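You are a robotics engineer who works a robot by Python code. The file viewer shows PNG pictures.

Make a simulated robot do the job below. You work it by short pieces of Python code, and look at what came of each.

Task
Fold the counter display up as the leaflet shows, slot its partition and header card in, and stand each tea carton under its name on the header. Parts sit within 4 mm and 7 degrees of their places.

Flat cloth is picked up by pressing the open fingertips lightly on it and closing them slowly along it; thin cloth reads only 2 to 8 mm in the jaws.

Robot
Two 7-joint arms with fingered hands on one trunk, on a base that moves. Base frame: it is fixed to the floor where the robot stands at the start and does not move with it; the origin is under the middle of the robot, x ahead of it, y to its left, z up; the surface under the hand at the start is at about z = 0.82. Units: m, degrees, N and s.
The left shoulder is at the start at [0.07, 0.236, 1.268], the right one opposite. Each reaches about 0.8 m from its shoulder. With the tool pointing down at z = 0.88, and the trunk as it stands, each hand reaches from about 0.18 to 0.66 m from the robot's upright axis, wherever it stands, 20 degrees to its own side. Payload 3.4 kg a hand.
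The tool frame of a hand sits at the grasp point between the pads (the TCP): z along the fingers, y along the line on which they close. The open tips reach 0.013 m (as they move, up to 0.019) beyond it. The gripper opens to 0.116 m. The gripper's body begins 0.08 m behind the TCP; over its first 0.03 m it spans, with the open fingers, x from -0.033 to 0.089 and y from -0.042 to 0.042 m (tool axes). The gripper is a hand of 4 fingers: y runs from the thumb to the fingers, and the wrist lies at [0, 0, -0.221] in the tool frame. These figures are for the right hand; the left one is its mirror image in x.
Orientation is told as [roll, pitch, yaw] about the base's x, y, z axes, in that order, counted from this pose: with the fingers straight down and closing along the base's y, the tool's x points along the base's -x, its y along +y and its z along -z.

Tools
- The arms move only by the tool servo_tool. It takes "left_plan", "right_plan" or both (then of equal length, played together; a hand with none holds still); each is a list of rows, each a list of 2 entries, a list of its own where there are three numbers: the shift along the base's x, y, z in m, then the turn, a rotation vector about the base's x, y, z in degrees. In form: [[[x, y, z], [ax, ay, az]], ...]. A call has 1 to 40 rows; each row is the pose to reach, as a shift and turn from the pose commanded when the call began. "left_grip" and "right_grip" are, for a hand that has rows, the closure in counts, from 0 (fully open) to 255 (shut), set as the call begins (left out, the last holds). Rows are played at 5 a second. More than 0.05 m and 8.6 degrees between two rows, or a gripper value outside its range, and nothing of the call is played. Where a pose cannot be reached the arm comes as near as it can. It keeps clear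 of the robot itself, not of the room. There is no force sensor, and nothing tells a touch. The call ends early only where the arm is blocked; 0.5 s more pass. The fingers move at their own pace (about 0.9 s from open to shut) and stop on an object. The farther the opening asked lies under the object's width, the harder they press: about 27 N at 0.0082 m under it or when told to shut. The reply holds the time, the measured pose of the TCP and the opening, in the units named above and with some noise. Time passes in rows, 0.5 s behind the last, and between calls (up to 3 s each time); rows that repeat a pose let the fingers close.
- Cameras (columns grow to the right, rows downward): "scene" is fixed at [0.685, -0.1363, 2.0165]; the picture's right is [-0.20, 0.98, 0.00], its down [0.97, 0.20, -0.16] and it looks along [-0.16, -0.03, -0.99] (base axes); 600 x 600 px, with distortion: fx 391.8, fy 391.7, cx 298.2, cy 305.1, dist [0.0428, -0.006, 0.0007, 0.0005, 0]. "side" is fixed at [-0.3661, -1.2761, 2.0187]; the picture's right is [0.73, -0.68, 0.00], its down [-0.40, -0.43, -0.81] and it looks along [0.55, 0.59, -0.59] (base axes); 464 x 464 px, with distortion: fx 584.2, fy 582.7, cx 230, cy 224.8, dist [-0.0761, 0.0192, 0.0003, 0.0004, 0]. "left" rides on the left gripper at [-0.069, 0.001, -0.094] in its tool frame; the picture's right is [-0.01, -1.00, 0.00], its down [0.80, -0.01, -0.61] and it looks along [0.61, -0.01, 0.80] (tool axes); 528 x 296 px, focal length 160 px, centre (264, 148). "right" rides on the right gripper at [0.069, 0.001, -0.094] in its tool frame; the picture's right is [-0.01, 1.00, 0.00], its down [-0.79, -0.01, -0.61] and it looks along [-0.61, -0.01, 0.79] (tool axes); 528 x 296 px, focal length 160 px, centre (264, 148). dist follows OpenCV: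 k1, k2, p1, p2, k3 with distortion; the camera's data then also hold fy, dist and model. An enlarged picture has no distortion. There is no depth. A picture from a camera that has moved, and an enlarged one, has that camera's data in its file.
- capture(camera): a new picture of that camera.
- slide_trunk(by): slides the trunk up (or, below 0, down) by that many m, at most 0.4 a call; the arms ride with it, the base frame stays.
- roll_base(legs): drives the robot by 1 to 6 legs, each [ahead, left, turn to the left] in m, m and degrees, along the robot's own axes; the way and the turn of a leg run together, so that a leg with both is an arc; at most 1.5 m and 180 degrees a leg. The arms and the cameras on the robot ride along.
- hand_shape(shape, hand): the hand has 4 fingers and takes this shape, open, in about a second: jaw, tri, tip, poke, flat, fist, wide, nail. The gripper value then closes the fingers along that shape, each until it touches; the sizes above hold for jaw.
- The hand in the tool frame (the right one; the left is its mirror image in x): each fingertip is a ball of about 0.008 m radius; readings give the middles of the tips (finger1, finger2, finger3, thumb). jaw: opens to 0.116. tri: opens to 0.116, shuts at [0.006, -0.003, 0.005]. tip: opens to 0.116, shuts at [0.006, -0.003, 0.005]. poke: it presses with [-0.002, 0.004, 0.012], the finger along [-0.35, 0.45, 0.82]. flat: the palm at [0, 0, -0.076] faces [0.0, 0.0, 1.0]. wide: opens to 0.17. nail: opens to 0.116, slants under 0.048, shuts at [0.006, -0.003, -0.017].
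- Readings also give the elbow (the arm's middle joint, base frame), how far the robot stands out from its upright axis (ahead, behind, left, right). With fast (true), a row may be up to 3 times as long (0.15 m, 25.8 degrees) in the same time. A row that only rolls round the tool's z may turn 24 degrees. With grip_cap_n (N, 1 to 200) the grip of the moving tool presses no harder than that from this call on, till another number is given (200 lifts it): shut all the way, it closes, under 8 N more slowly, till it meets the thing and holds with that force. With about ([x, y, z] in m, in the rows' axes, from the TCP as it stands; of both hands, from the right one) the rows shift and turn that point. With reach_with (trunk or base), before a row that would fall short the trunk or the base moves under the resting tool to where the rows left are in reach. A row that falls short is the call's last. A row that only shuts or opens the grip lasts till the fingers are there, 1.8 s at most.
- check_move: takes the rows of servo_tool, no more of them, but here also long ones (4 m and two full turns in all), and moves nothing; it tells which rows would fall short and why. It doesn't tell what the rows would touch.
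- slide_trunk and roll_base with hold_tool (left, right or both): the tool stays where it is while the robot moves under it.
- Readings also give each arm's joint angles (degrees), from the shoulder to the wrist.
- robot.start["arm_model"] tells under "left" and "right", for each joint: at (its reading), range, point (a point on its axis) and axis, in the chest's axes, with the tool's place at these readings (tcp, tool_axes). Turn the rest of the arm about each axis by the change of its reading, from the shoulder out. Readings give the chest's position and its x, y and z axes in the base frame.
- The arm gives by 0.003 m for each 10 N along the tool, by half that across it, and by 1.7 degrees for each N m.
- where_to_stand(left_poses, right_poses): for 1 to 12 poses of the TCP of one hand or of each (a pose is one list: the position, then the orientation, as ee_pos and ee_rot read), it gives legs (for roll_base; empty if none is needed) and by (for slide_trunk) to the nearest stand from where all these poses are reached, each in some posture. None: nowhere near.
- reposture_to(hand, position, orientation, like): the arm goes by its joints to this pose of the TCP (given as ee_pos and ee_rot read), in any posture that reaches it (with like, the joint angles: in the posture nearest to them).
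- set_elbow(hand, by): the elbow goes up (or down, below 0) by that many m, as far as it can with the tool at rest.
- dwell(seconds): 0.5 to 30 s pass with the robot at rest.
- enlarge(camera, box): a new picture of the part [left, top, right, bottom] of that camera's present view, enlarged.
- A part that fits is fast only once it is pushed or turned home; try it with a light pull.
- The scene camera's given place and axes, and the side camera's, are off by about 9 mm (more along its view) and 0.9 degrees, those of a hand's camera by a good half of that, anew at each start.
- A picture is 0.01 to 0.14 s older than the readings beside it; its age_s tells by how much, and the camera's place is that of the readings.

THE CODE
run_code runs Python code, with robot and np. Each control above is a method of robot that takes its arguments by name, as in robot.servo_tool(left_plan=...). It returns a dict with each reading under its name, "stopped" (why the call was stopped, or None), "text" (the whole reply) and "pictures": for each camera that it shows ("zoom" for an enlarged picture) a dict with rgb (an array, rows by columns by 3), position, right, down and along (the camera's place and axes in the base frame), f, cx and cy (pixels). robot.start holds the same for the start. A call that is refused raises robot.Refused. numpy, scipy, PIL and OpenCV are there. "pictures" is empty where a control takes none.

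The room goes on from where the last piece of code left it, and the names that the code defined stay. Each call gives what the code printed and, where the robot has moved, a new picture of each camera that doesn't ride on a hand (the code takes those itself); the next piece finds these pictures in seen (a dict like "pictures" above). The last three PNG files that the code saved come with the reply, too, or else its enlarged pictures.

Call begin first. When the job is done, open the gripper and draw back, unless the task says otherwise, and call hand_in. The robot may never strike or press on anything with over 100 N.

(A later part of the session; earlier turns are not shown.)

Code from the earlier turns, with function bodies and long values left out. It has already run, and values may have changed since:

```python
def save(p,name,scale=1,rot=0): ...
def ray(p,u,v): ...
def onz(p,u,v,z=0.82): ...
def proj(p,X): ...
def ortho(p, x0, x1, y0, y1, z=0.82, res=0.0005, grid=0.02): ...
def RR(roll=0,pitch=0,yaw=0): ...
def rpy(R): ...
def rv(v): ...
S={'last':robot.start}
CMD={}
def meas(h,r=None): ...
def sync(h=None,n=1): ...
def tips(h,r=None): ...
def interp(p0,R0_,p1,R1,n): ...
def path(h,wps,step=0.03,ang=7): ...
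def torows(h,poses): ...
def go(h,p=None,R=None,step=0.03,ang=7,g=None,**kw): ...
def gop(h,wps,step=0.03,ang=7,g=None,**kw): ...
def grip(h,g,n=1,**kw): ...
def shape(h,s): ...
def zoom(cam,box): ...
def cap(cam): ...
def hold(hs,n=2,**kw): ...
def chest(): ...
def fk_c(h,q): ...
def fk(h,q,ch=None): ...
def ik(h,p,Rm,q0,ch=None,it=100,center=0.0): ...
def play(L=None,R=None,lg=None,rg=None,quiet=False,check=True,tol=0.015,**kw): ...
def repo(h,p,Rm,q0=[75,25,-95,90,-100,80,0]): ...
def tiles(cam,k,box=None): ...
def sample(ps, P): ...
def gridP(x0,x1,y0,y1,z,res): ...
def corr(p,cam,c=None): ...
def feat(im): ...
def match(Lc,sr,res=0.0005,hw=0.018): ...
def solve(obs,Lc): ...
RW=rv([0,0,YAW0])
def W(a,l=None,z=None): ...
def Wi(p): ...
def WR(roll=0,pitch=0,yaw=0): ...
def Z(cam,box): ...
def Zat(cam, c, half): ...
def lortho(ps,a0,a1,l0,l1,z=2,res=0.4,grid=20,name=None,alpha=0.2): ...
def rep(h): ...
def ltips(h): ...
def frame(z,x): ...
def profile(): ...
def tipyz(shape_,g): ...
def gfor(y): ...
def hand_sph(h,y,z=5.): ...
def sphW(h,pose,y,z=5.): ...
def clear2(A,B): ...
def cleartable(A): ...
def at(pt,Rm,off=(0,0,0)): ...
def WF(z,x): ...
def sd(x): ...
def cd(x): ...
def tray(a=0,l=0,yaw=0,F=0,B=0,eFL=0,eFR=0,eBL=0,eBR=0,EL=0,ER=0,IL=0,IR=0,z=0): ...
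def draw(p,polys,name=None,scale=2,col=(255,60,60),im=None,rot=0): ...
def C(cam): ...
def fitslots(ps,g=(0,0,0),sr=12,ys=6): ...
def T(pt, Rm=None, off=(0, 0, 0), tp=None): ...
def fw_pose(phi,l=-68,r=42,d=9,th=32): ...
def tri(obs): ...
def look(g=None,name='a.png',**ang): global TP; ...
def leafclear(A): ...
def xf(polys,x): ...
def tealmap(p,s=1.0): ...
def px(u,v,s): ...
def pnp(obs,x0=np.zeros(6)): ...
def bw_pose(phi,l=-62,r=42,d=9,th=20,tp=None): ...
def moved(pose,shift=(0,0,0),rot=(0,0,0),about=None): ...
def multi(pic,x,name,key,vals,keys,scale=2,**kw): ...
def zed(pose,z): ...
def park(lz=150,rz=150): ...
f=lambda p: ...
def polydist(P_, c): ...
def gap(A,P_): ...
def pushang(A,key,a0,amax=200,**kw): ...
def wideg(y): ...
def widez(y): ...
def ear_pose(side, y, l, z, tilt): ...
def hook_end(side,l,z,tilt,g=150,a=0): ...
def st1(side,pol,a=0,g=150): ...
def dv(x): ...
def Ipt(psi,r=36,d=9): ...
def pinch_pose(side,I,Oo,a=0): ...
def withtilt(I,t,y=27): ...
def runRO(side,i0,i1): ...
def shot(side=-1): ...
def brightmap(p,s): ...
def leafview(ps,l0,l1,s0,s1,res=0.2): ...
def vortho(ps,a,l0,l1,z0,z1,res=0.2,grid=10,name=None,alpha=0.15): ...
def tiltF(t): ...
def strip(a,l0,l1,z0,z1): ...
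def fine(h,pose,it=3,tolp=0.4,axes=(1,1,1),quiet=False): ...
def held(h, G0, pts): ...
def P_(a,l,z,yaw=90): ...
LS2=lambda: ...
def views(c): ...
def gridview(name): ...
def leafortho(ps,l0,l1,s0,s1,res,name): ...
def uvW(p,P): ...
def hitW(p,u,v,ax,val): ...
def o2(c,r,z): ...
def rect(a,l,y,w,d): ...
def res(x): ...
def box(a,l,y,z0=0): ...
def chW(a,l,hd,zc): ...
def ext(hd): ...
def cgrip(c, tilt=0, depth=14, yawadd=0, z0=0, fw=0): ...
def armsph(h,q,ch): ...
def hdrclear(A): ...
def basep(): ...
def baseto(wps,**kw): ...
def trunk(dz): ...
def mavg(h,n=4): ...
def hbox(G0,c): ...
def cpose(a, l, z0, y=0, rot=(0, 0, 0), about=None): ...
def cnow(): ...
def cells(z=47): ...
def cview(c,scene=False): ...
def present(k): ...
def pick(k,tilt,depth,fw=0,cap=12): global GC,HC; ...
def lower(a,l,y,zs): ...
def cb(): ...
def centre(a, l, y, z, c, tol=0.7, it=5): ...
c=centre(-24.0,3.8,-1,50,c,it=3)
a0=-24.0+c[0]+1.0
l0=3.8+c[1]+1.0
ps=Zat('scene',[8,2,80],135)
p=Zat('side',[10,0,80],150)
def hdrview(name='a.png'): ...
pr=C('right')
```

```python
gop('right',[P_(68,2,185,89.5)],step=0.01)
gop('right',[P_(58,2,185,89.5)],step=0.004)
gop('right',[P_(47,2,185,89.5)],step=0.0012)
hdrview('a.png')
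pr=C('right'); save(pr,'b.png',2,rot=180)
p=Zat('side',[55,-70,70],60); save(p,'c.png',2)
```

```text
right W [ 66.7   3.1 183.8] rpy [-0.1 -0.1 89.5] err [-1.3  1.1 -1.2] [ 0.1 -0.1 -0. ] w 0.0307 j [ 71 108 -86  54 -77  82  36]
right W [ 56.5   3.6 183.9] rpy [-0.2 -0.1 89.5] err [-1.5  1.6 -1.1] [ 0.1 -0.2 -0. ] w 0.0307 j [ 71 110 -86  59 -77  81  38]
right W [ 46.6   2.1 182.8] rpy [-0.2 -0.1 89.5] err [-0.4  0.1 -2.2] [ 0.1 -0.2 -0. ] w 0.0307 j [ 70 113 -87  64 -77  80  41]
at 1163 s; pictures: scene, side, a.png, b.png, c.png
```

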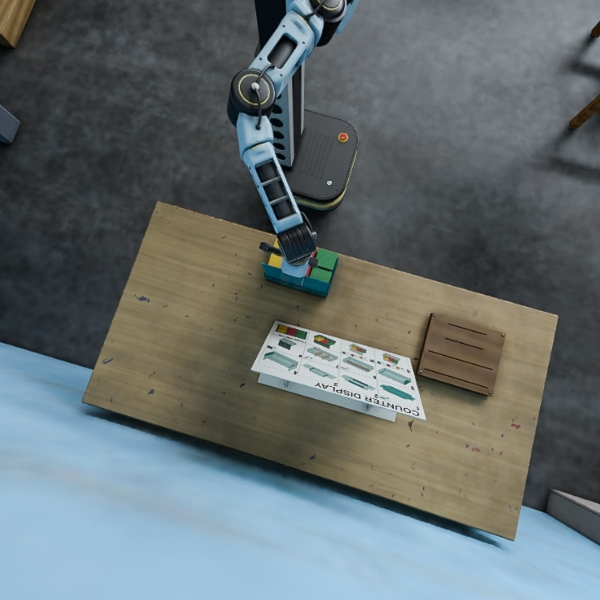

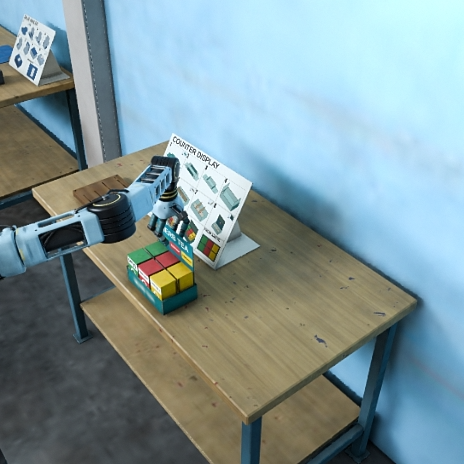

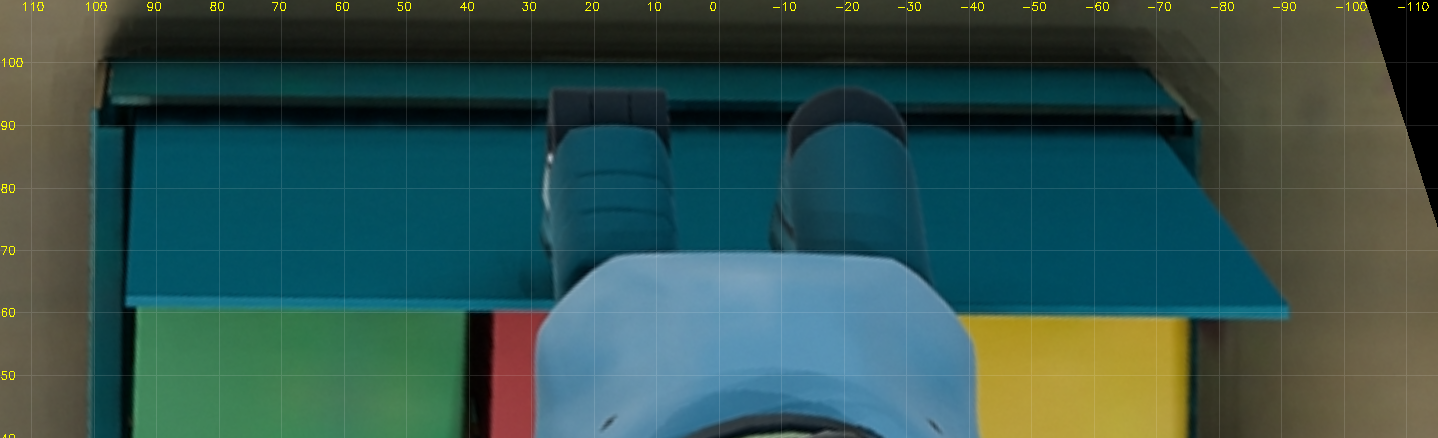

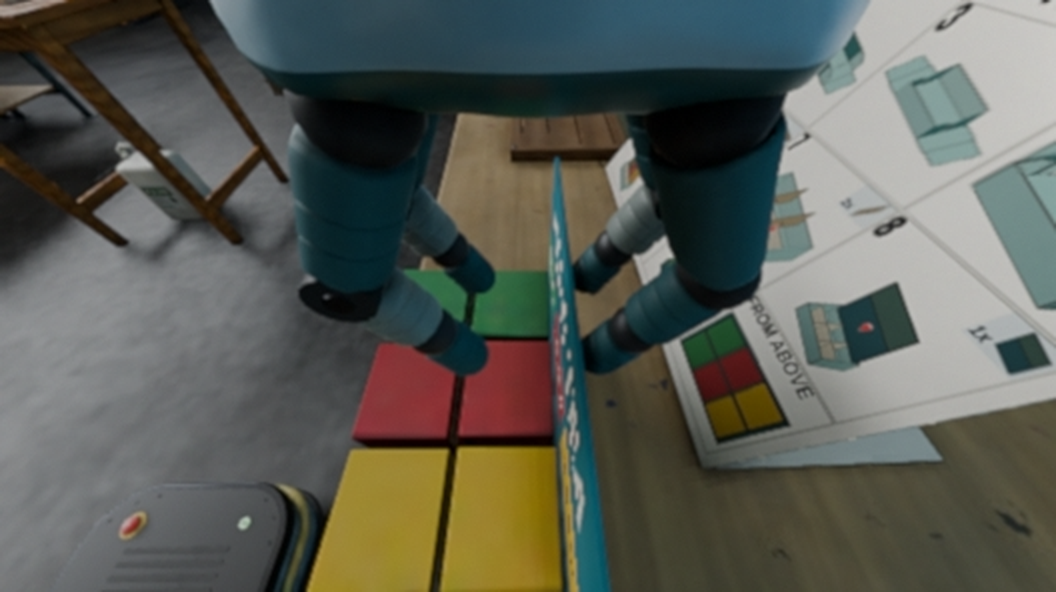

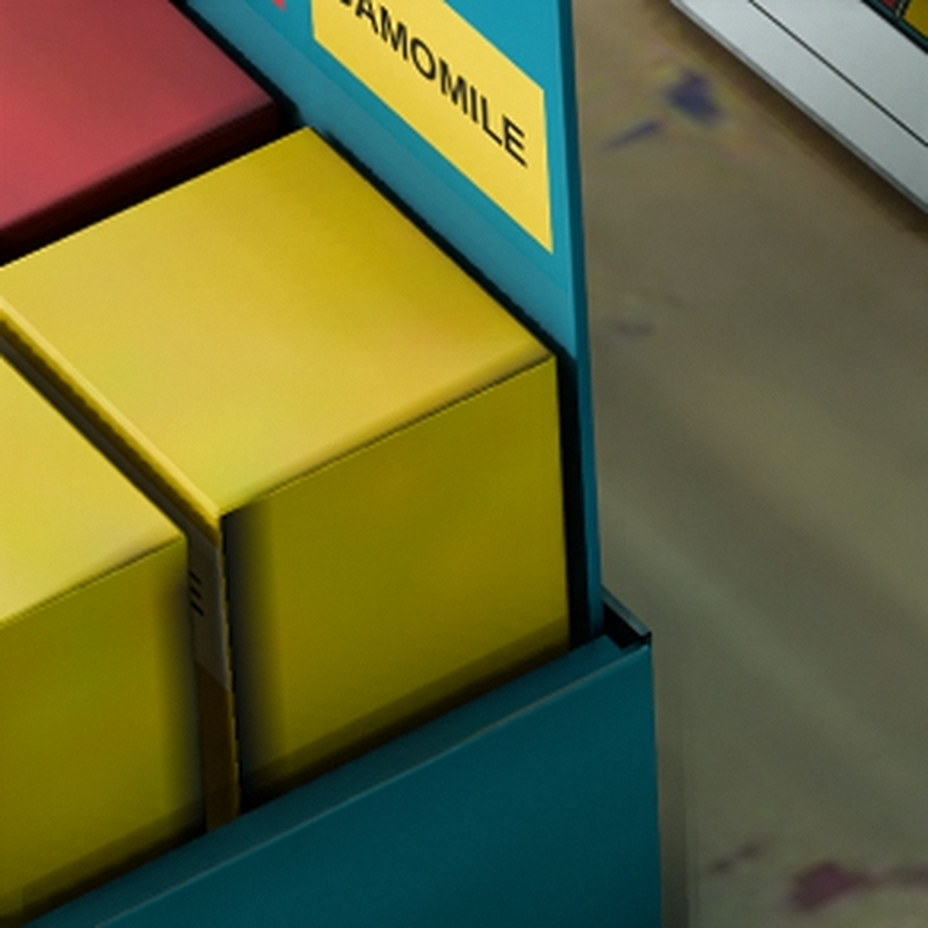

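```python
gop('right',[P_(44.3,2,185,89.5)]*2,step=0.001)
hdrview('a.png')
gop('right',[P_(50,2,185,89.5)],step=0.0008)
gop('right',[P_(59,2,185,89.5)],step=0.002)
S['last']=robot.dwell(seconds=2)
hdrview('b.png')
pr=C('right'); save(pr,'c.png',2,rot=180)
```

```text
right W [ 43.5   2.4 185.1] rpy [-0.2 -0.1 89.4] err [-0.8  0.4  0.1] [ 0.1 -0.2 -0.1] w 0.0307 j [ 70 113 -87  65 -77  80  42]
right W [ 49.5   1.7 184.3] rpy [-0.1 -0.1 89.5] err [-0.5 -0.3 -0.7] [ 0.1 -0.1 -0. ] w 0.0307 j [ 70 112 -86  63 -76  80  40]
right W [ 57.3   2.4 184.5] rpy [-0.1 -0.1 89.5] err [-1.7  0.4 -0.5] [ 0.1 -0.1 -0. ] w 0.0307 j [ 70 110 -86  58 -76  81  38]
at 1170 s; pictures: scene, side, a.png, b.png, c.png
```

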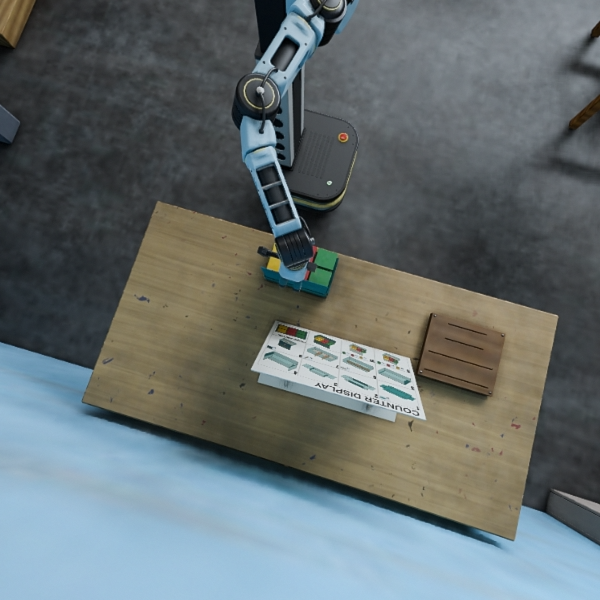

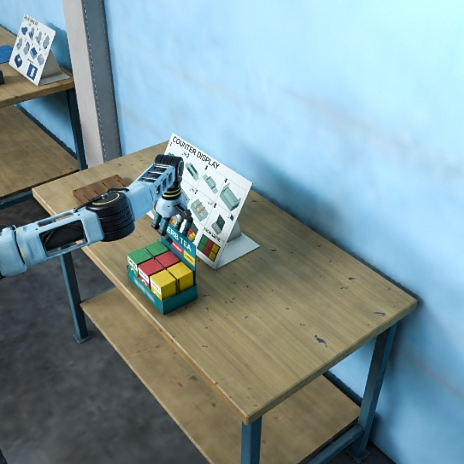

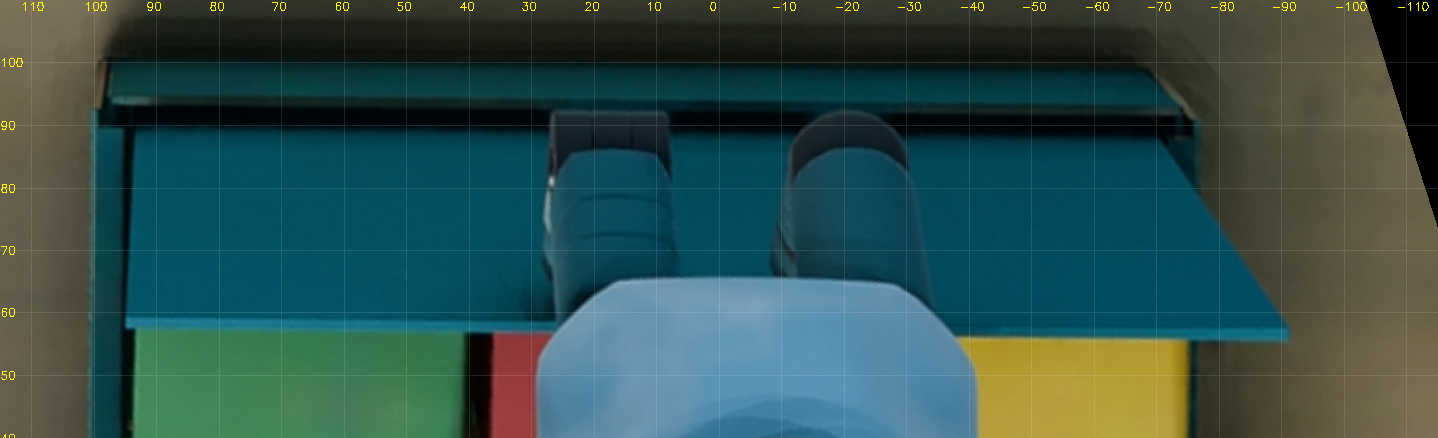

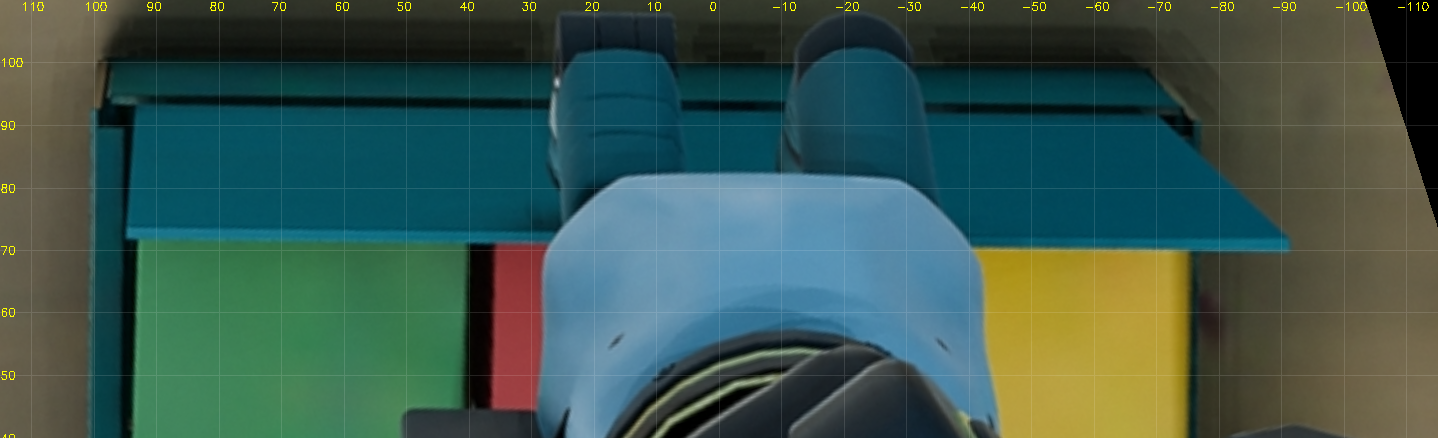

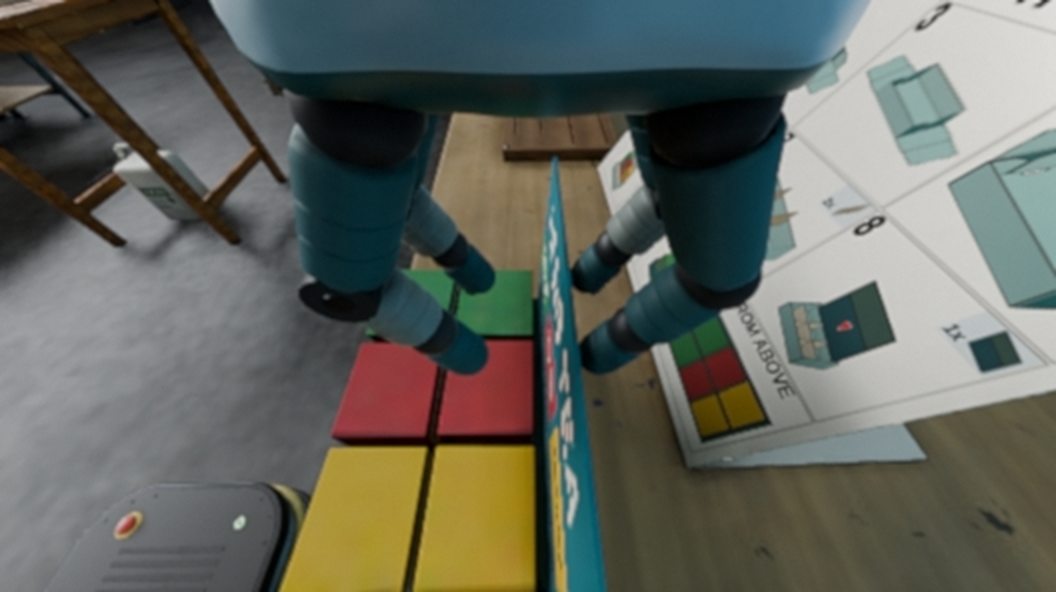

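```python
gop('right',[P_(66,2,185,89.5),P_(66,2,240,89.5)],step=0.008)
baseto([(-720,-410,90)])
shape('right','wide'); print(S['last']['right_fingertips'],S['last']['right_grip_width'])
RP=WR(0,-45,89.5)
gop('right',[(W([20,-200,190]),WR(0,-20,89.5)),(W([4,-160,100]),RP),(W([4,-150,45]),RP)],step=0.02,ang=5,g=40)
print(S['last']['right_fingertips'],S['last']['right_grip_width'])
pr=C('right'); save(pr,'b.png',2,rot=180)
```

```text
right W [ 66.2   2.4 239.8] rpy [-0.2 -0.1 89.5] err [ 0.2  0.4 -0.2] [ 0.1 -0.2 -0. ] w 0.0307 j [ 72 109 -75  54 -84  91  36]
base [-718.2 -411.5   90.2] None []
right W [  47.1 -237.4  239. ] rpy [-0.2  0.  89.5] err [0. 0. 0.] [0. 0. 0.] w 0.0307 j [ 72 109 -75  54 -84  91  36]
[[0.0189, 0.0892, -0.0089], [-0.0195, 0.0915, -0.0116], [-0.019, -0.0897, -0.0093], [0.018, -0.0926, -0.012]] 0.1679
right W [   2.3 -152.9   45.7] rpy [  0.1 -45.1  89.5] err [-1.7 -2.9  0.7] [0.1 0.1 0.1] w 0.1435 j [ 127  124 -138   56  -47   50    5]
[[0.0194, 0.0806, -0.0034], [-0.0189, 0.0798, -0.0044], [-0.0192, -0.0784, -0.0033], [0.0177, -0.0785, -0.0038]] 0.1435
at 1179 s; pictures: scene, side, b.png
```

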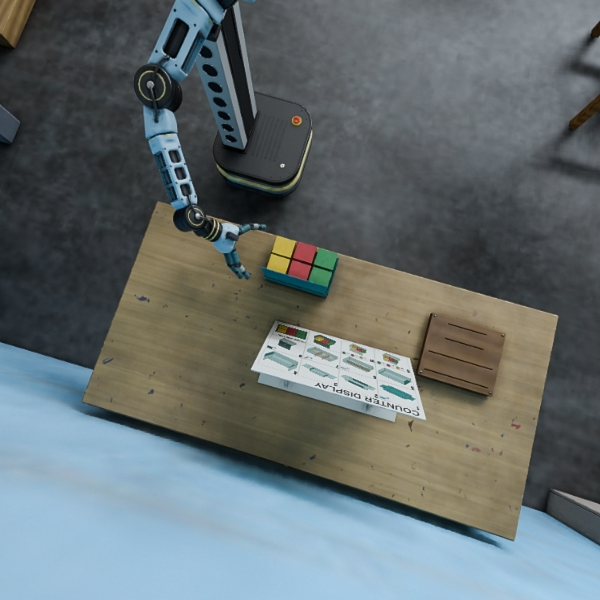

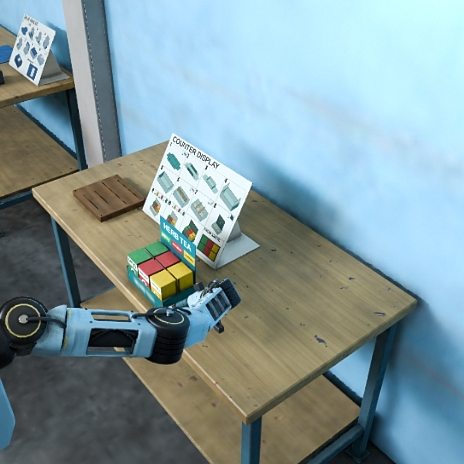

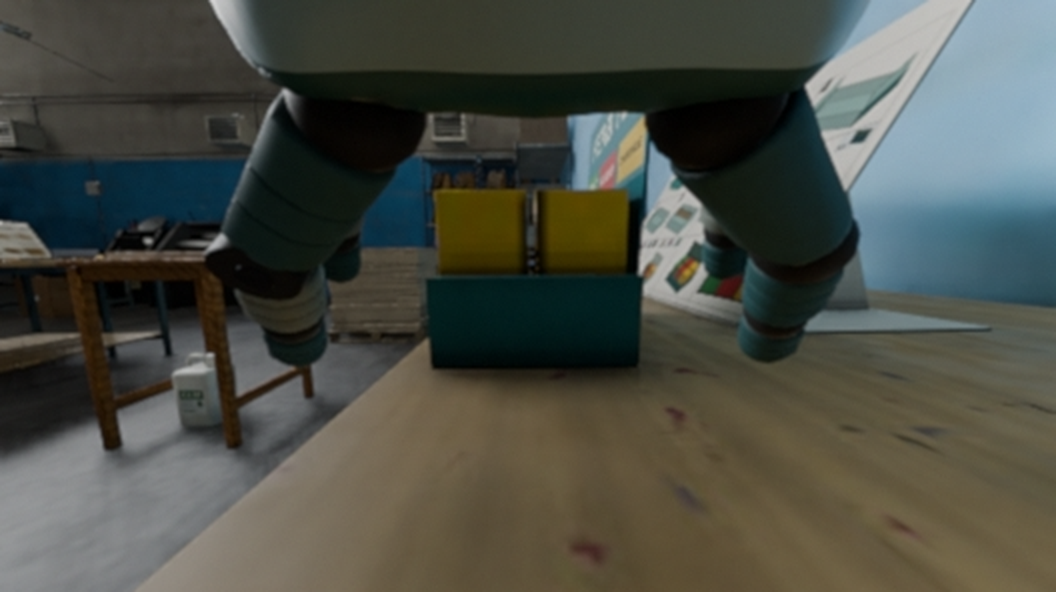

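```python
gop('right',[(W([5,-130,33]),RP),(W([5,-101,30.5]),RP)],step=0.006)
grip('right',55,n=2,grip_cap_n=3)
print(S['last']['right_fingertips'],S['last']['right_grip_width'])
def endview(name):
    ps=Zat('scene',[8,-60,45],110); lortho(ps,-80,95,-150,20,z=48,res=0.17,grid=10,name=name,alpha=0.12)
endview('a.png')
pr=C('right'); save(pr,'b.png',2,rot=180)
p=Zat('side',[10,-90,50],110); save(p,'c.png',2)
```

```text
right W [   4.5 -102.5   31.4] rpy [  0.2 -45.   89.4] err [-0.5 -1.5  0.9] [0.  0.1 0. ] w 0.1435 j [ 146  123 -146   49  -60   52    9]
right W [   4.7 -102.    31.4] rpy [  0.3 -45.   89.4] err [-0.3 -1.   0.9] [0.  0.2 0.1] w 0.134 j [ 146  123 -146   49  -60   52    9]
[[0.0193, 0.0723, 0.0018], [-0.0189, 0.073, -0.0002], [-0.0188, -0.0726, -0.0005], [0.0195, -0.0731, 0.0001]] 0.134
at 1183 s; pictures: scene, side, a.png, b.png, c.png
```

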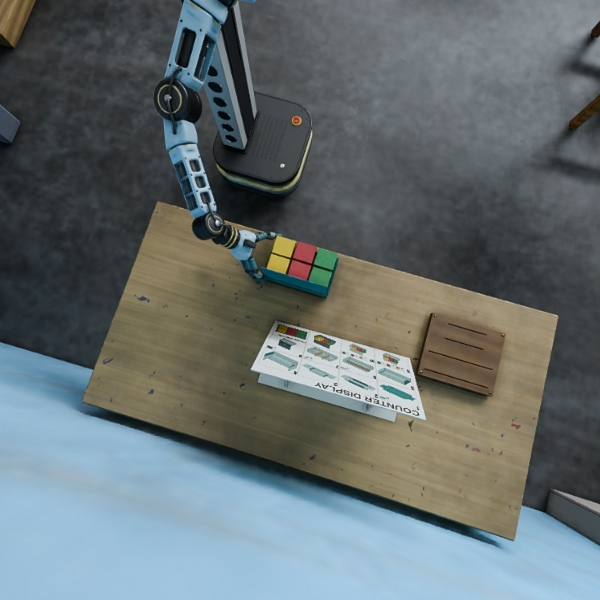

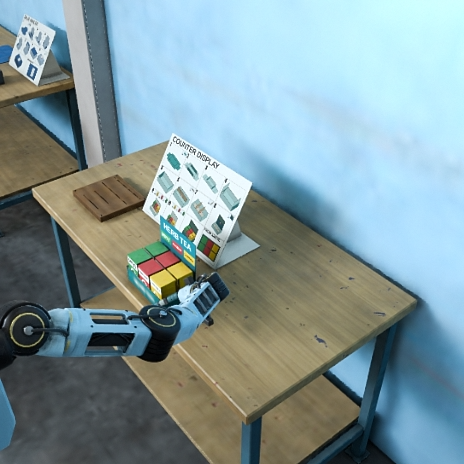

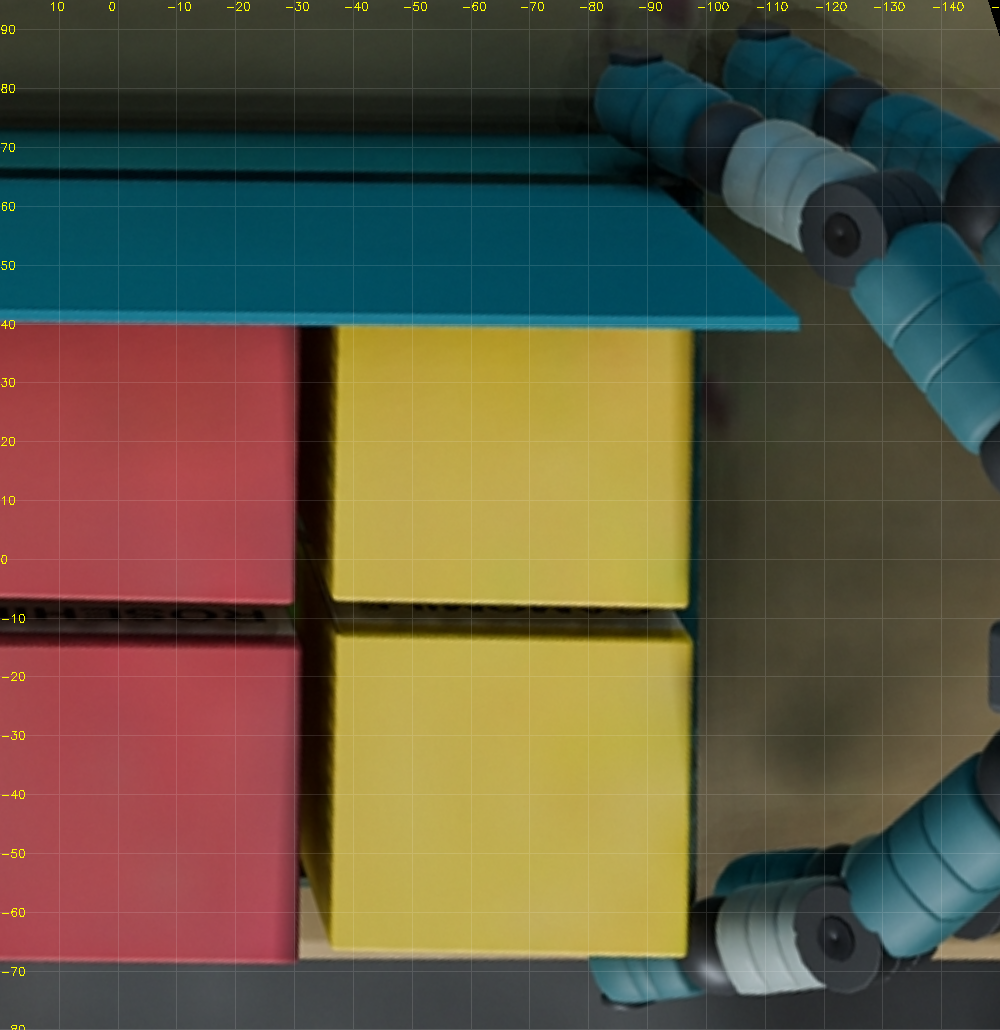

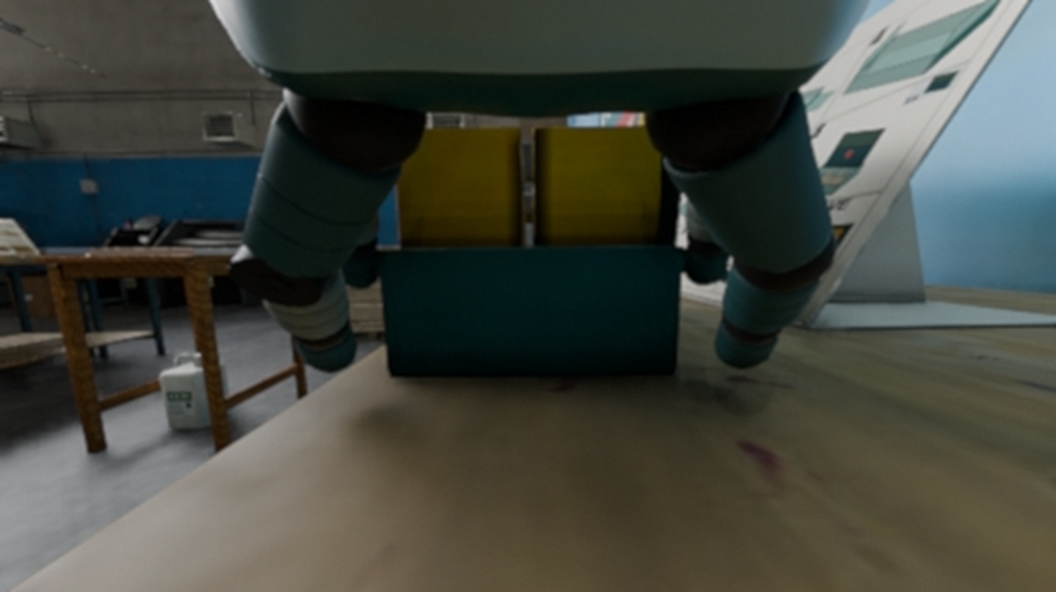

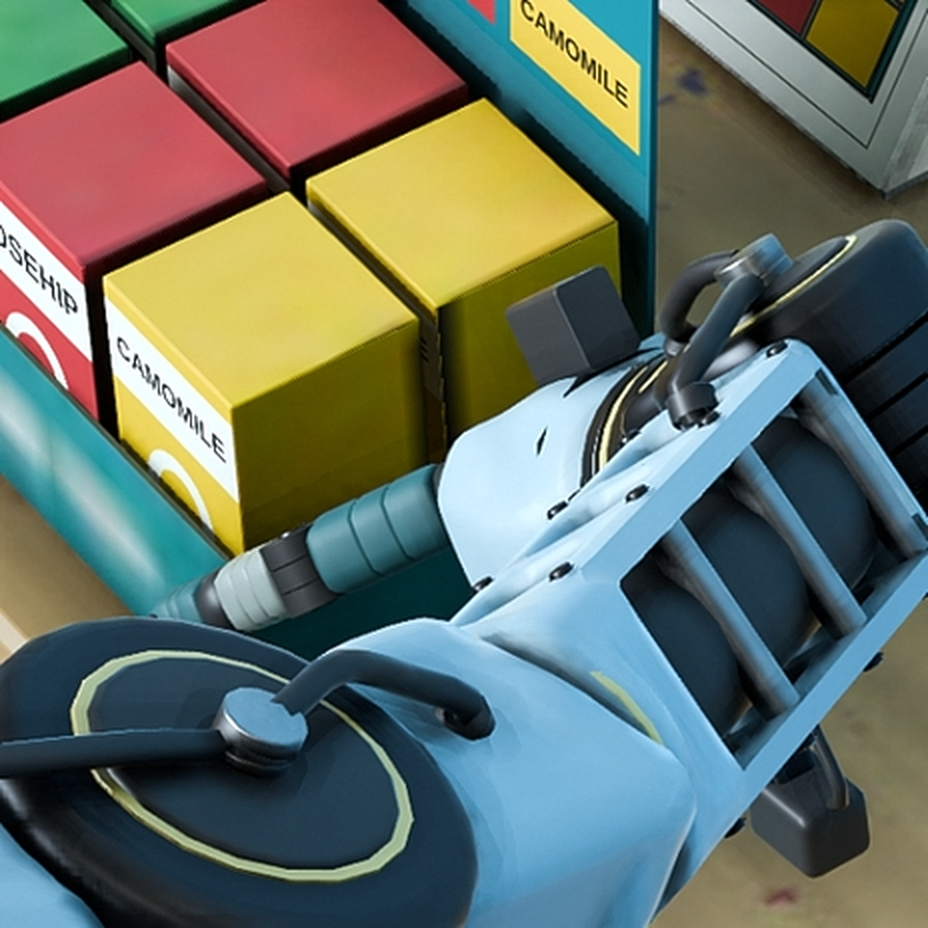

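```python
grip('right',70,n=3,grip_cap_n=3); print(S['last']['right_fingertips'])
grip('right',82,n=5,grip_cap_n=3); print(S['last']['right_fingertips'])
endview('a.png'); hdrview('b.png')
```

```text
right W [   4.6 -102.1   31.6] rpy [  0.2 -45.   89.4] err [-0.4 -1.1  1.1] [0.  0.1 0. ] w 0.126 j [ 146  123 -146   49  -60   52    9]
[[0.0194, 0.0677, 0.0027], [-0.0195, 0.0712, 0.0006], [-0.0197, -0.0714, 0.0027], [0.0188, -0.0713, 0.0025]]
right W [   4.6 -102.    31.5] rpy [  0.2 -45.   89.4] err [-0.4 -1.   1. ] [0.  0.1 0. ] w 0.1258 j [ 146  123 -146   49  -60   52    9]
[[0.0194, 0.0677, 0.0027], [-0.0195, 0.0712, 0.0006], [-0.0197, -0.0714, 0.0027], [0.0188, -0.0713, 0.0025]]
at 1193 s; pictures: scene, side, a.png, b.png
```

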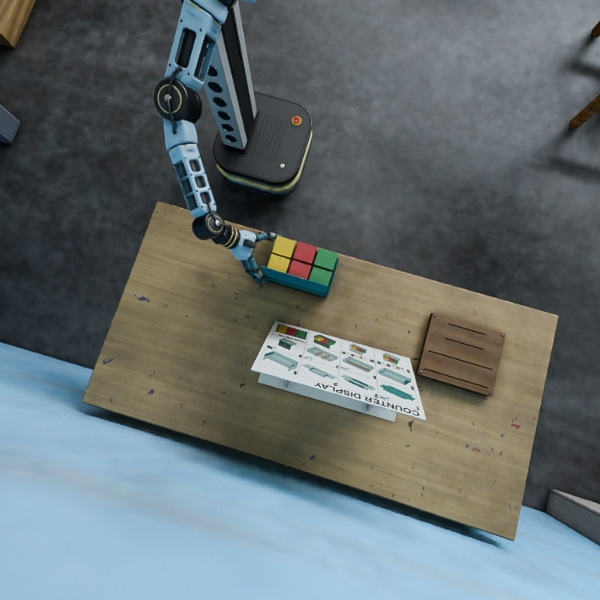

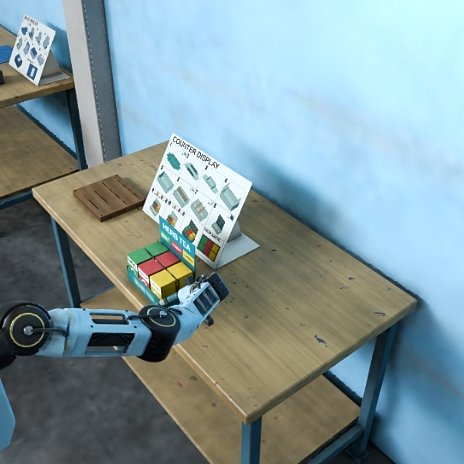

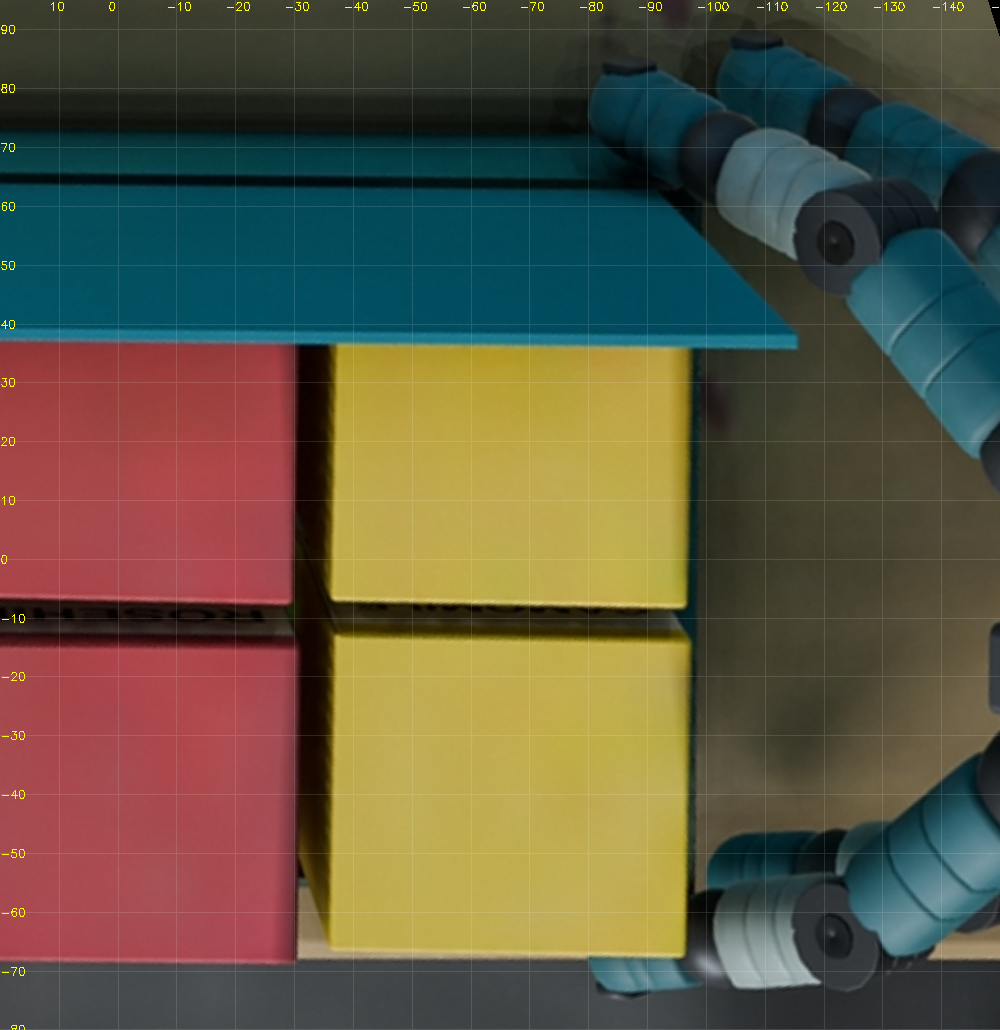

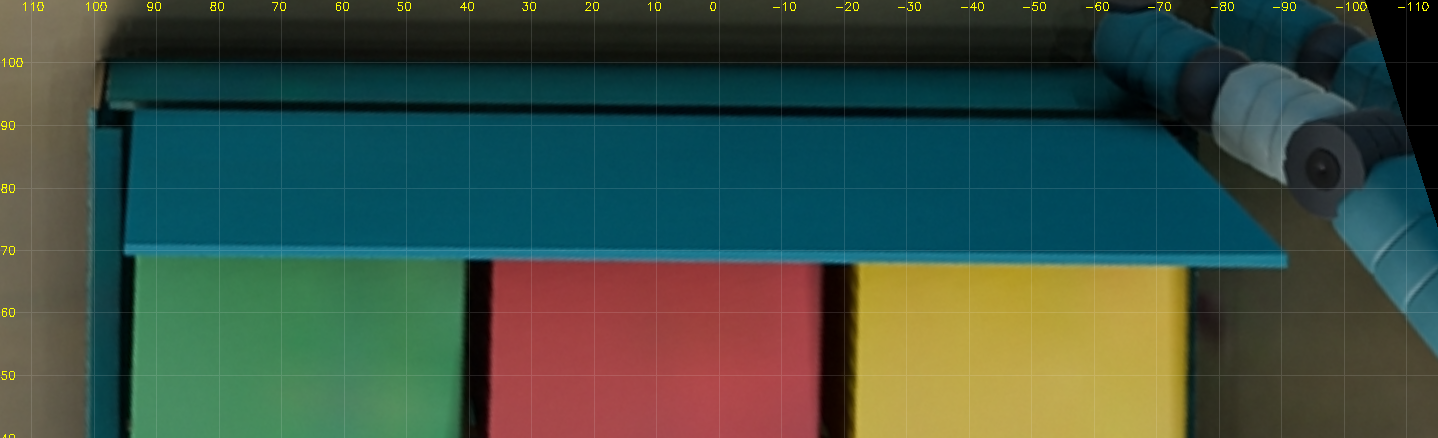

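```python
grip('right',45,n=4,grip_cap_n=3); print(S['last']['right_fingertips'])
S['last']=robot.dwell(seconds=2)
hdrview('b.png')
```

```text
right W [   4.1 -100.6   31. ] rpy [  0.2 -45.   89.4] err [-0.9  0.4  0.5] [0.  0.1 0. ] w 0.1397 j [ 146  123 -146   49  -60   52    9]
[[0.0193, 0.0779, -0.0021], [-0.0193, 0.078, -0.0035], [-0.0186, -0.0776, -0.0034], [0.0186, -0.078, -0.0024]]
at 1198 s; pictures: scene, side, b.png
```

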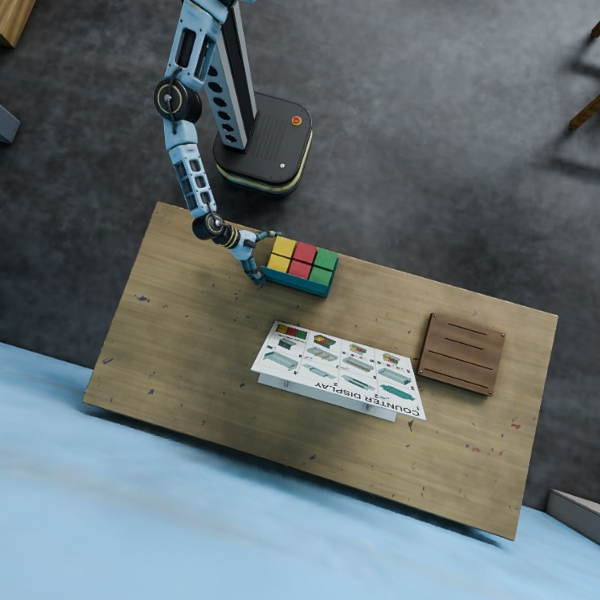

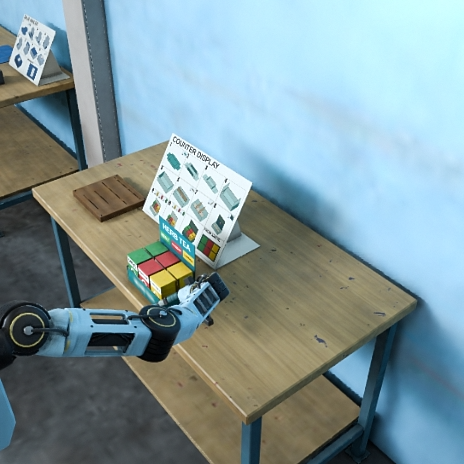

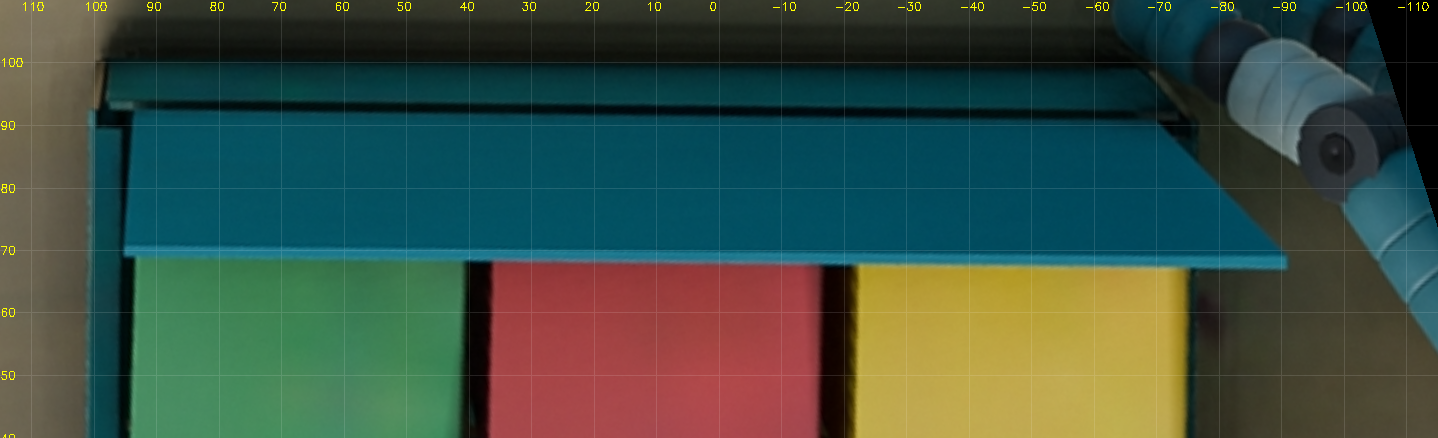

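```python
R2p=RW@rv([0,0,6])@RW.T@RP
P2=at([4.3,-85,47.5],R2p,(-19,0,2))
print(Wi(P2[0]))
grip('right',36,n=2,grip_cap_n=3)
gop('right',[P2],step=0.004,ang=2)
grip('right',55,n=2,grip_cap_n=3); print(S['last']['right_fingertips'])
endview('a.png')
pr=C('right'); save(pr,'b.png',2,rot=180)
```

```text
[  5.7232 -99.7809  35.4792]
right W [   4.  -100.8   30.9] rpy [  0.2 -45.   89.4] err [-1.   0.2  0.4] [0.  0.1 0. ] w 0.1462 j [ 146  123 -146   49  -60   52    9]
right W [   5.  -101.4   36.3] rpy [  0.  -45.   95.6] err [-0.7 -1.6  0.8] [-0.   0.   0.1] w 0.1457 j [ 156  122 -146   40  -66   61    3]
right W [   5.  -101.3   36.2] rpy [  0.  -44.9  95.4] err [-0.7 -1.5  0.7] [-0.1 -0.  -0.1] w 0.1314 j [ 156  122 -146   40  -66   61    3]
[[0.0191, 0.0752, 0.0003], [-0.0192, 0.0747, 0.001], [-0.0187, -0.074, -0.0008], [0.0193, -0.0756, 0.0002]]
at 1201 s; pictures: scene, side, a.png, b.png
```

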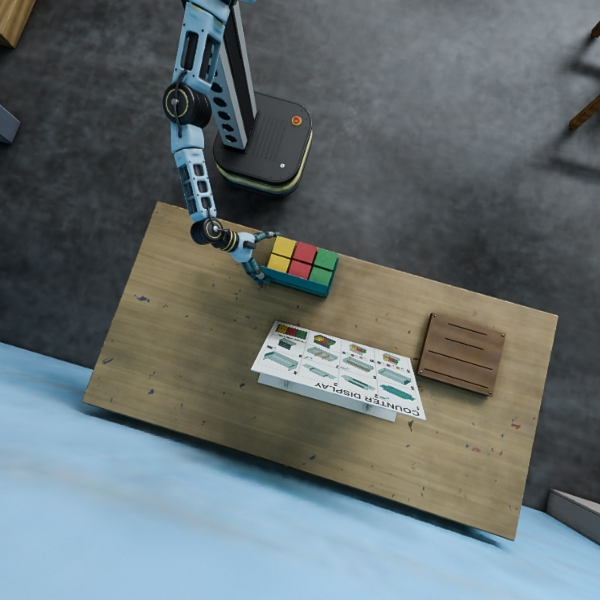

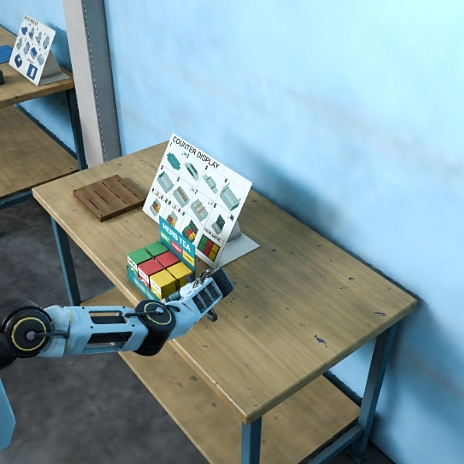

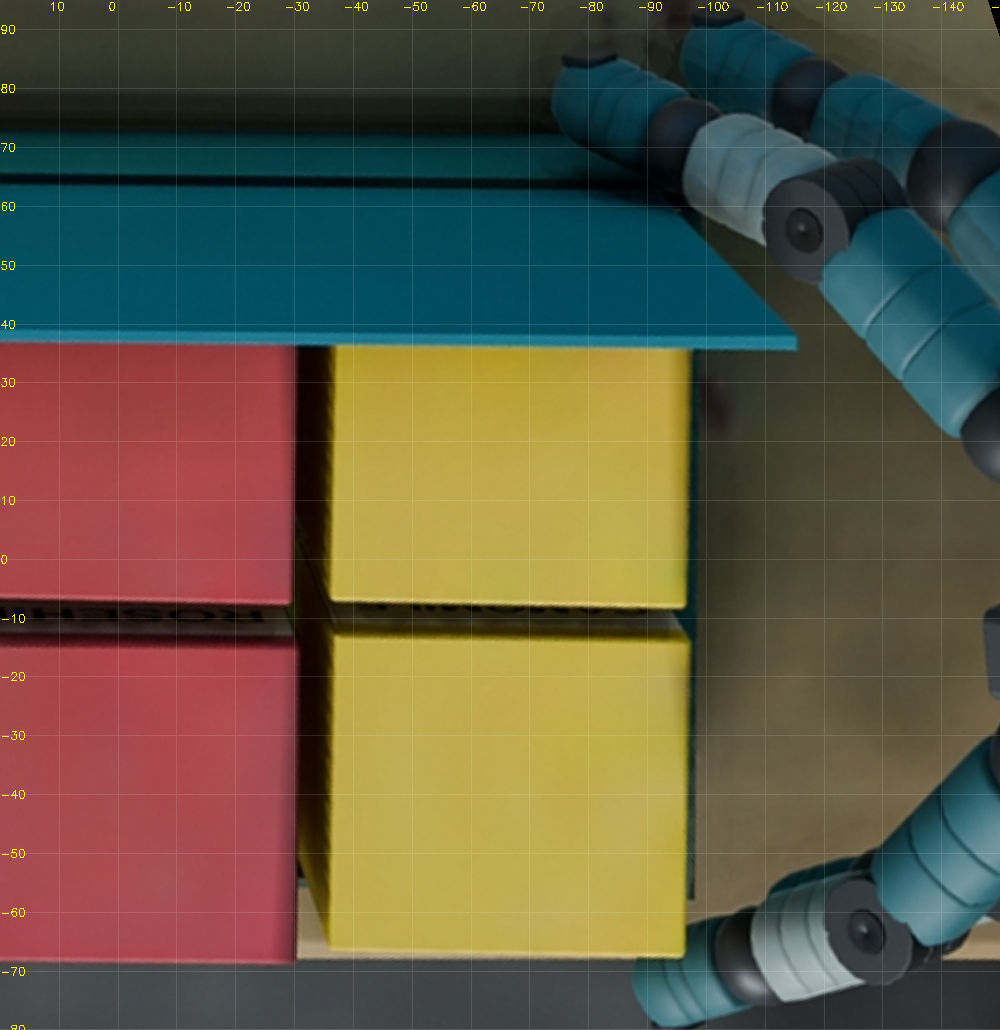

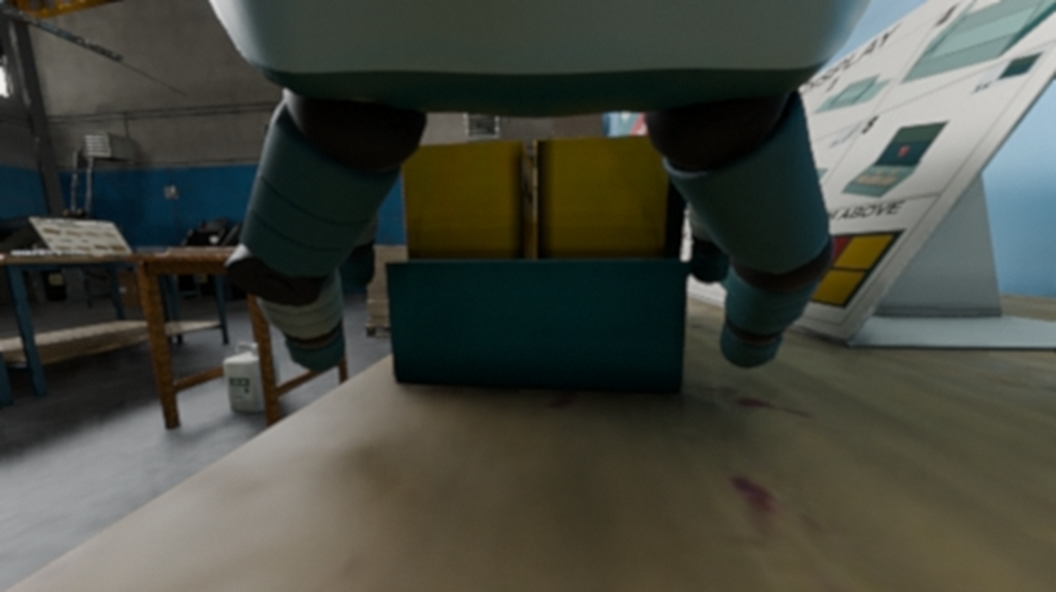

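```python
gop('right',[moved(CMD['right'],(0.8,1.5,-4))]*2,step=0.002)
grip('right',68,n=3,grip_cap_n=3); print(S['last']['right_fingertips'])
hdrview('c.png')
grip('right',78,n=4,grip_cap_n=3); print(S['last']['right_fingertips'])
endview('a.png'); hdrview('b.png')
```

```text
right W [   6.5 -100.8   32.2] rpy [  0.  -45.   95.5] err [-0.1 -2.5  0.7] [0. 0. 0.] w 0.1304 j [ 160  122 -146   38  -69   63    2]
right W [   6.5 -101.    32.3] rpy [ -0.2 -45.   95.5] err [-0.  -2.8  0.8] [ 0.  -0.1 -0.1] w 0.1271 j [ 160  122 -146   38  -69   63    2]
[[0.0191, 0.0672, 0.0036], [-0.019, 0.0712, 0.0], [-0.0183, -0.0708, 0.0012], [0.0191, -0.0702, 0.002]]
right W [   6.5 -101.    32.3] rpy [ -0.2 -45.   95.5] err [-0.  -2.8  0.8] [ 0.  -0.1 -0.1] w 0.1271 j [ 160  122 -146   38  -69   63    2]
[[0.0191, 0.0672, 0.0036], [-0.019, 0.0712, 0.0], [-0.0192, -0.071, 0.0019], [0.0191, -0.0702, 0.002]]
at 1212 s; pictures: scene, side, c.png, a.png, b.png
```

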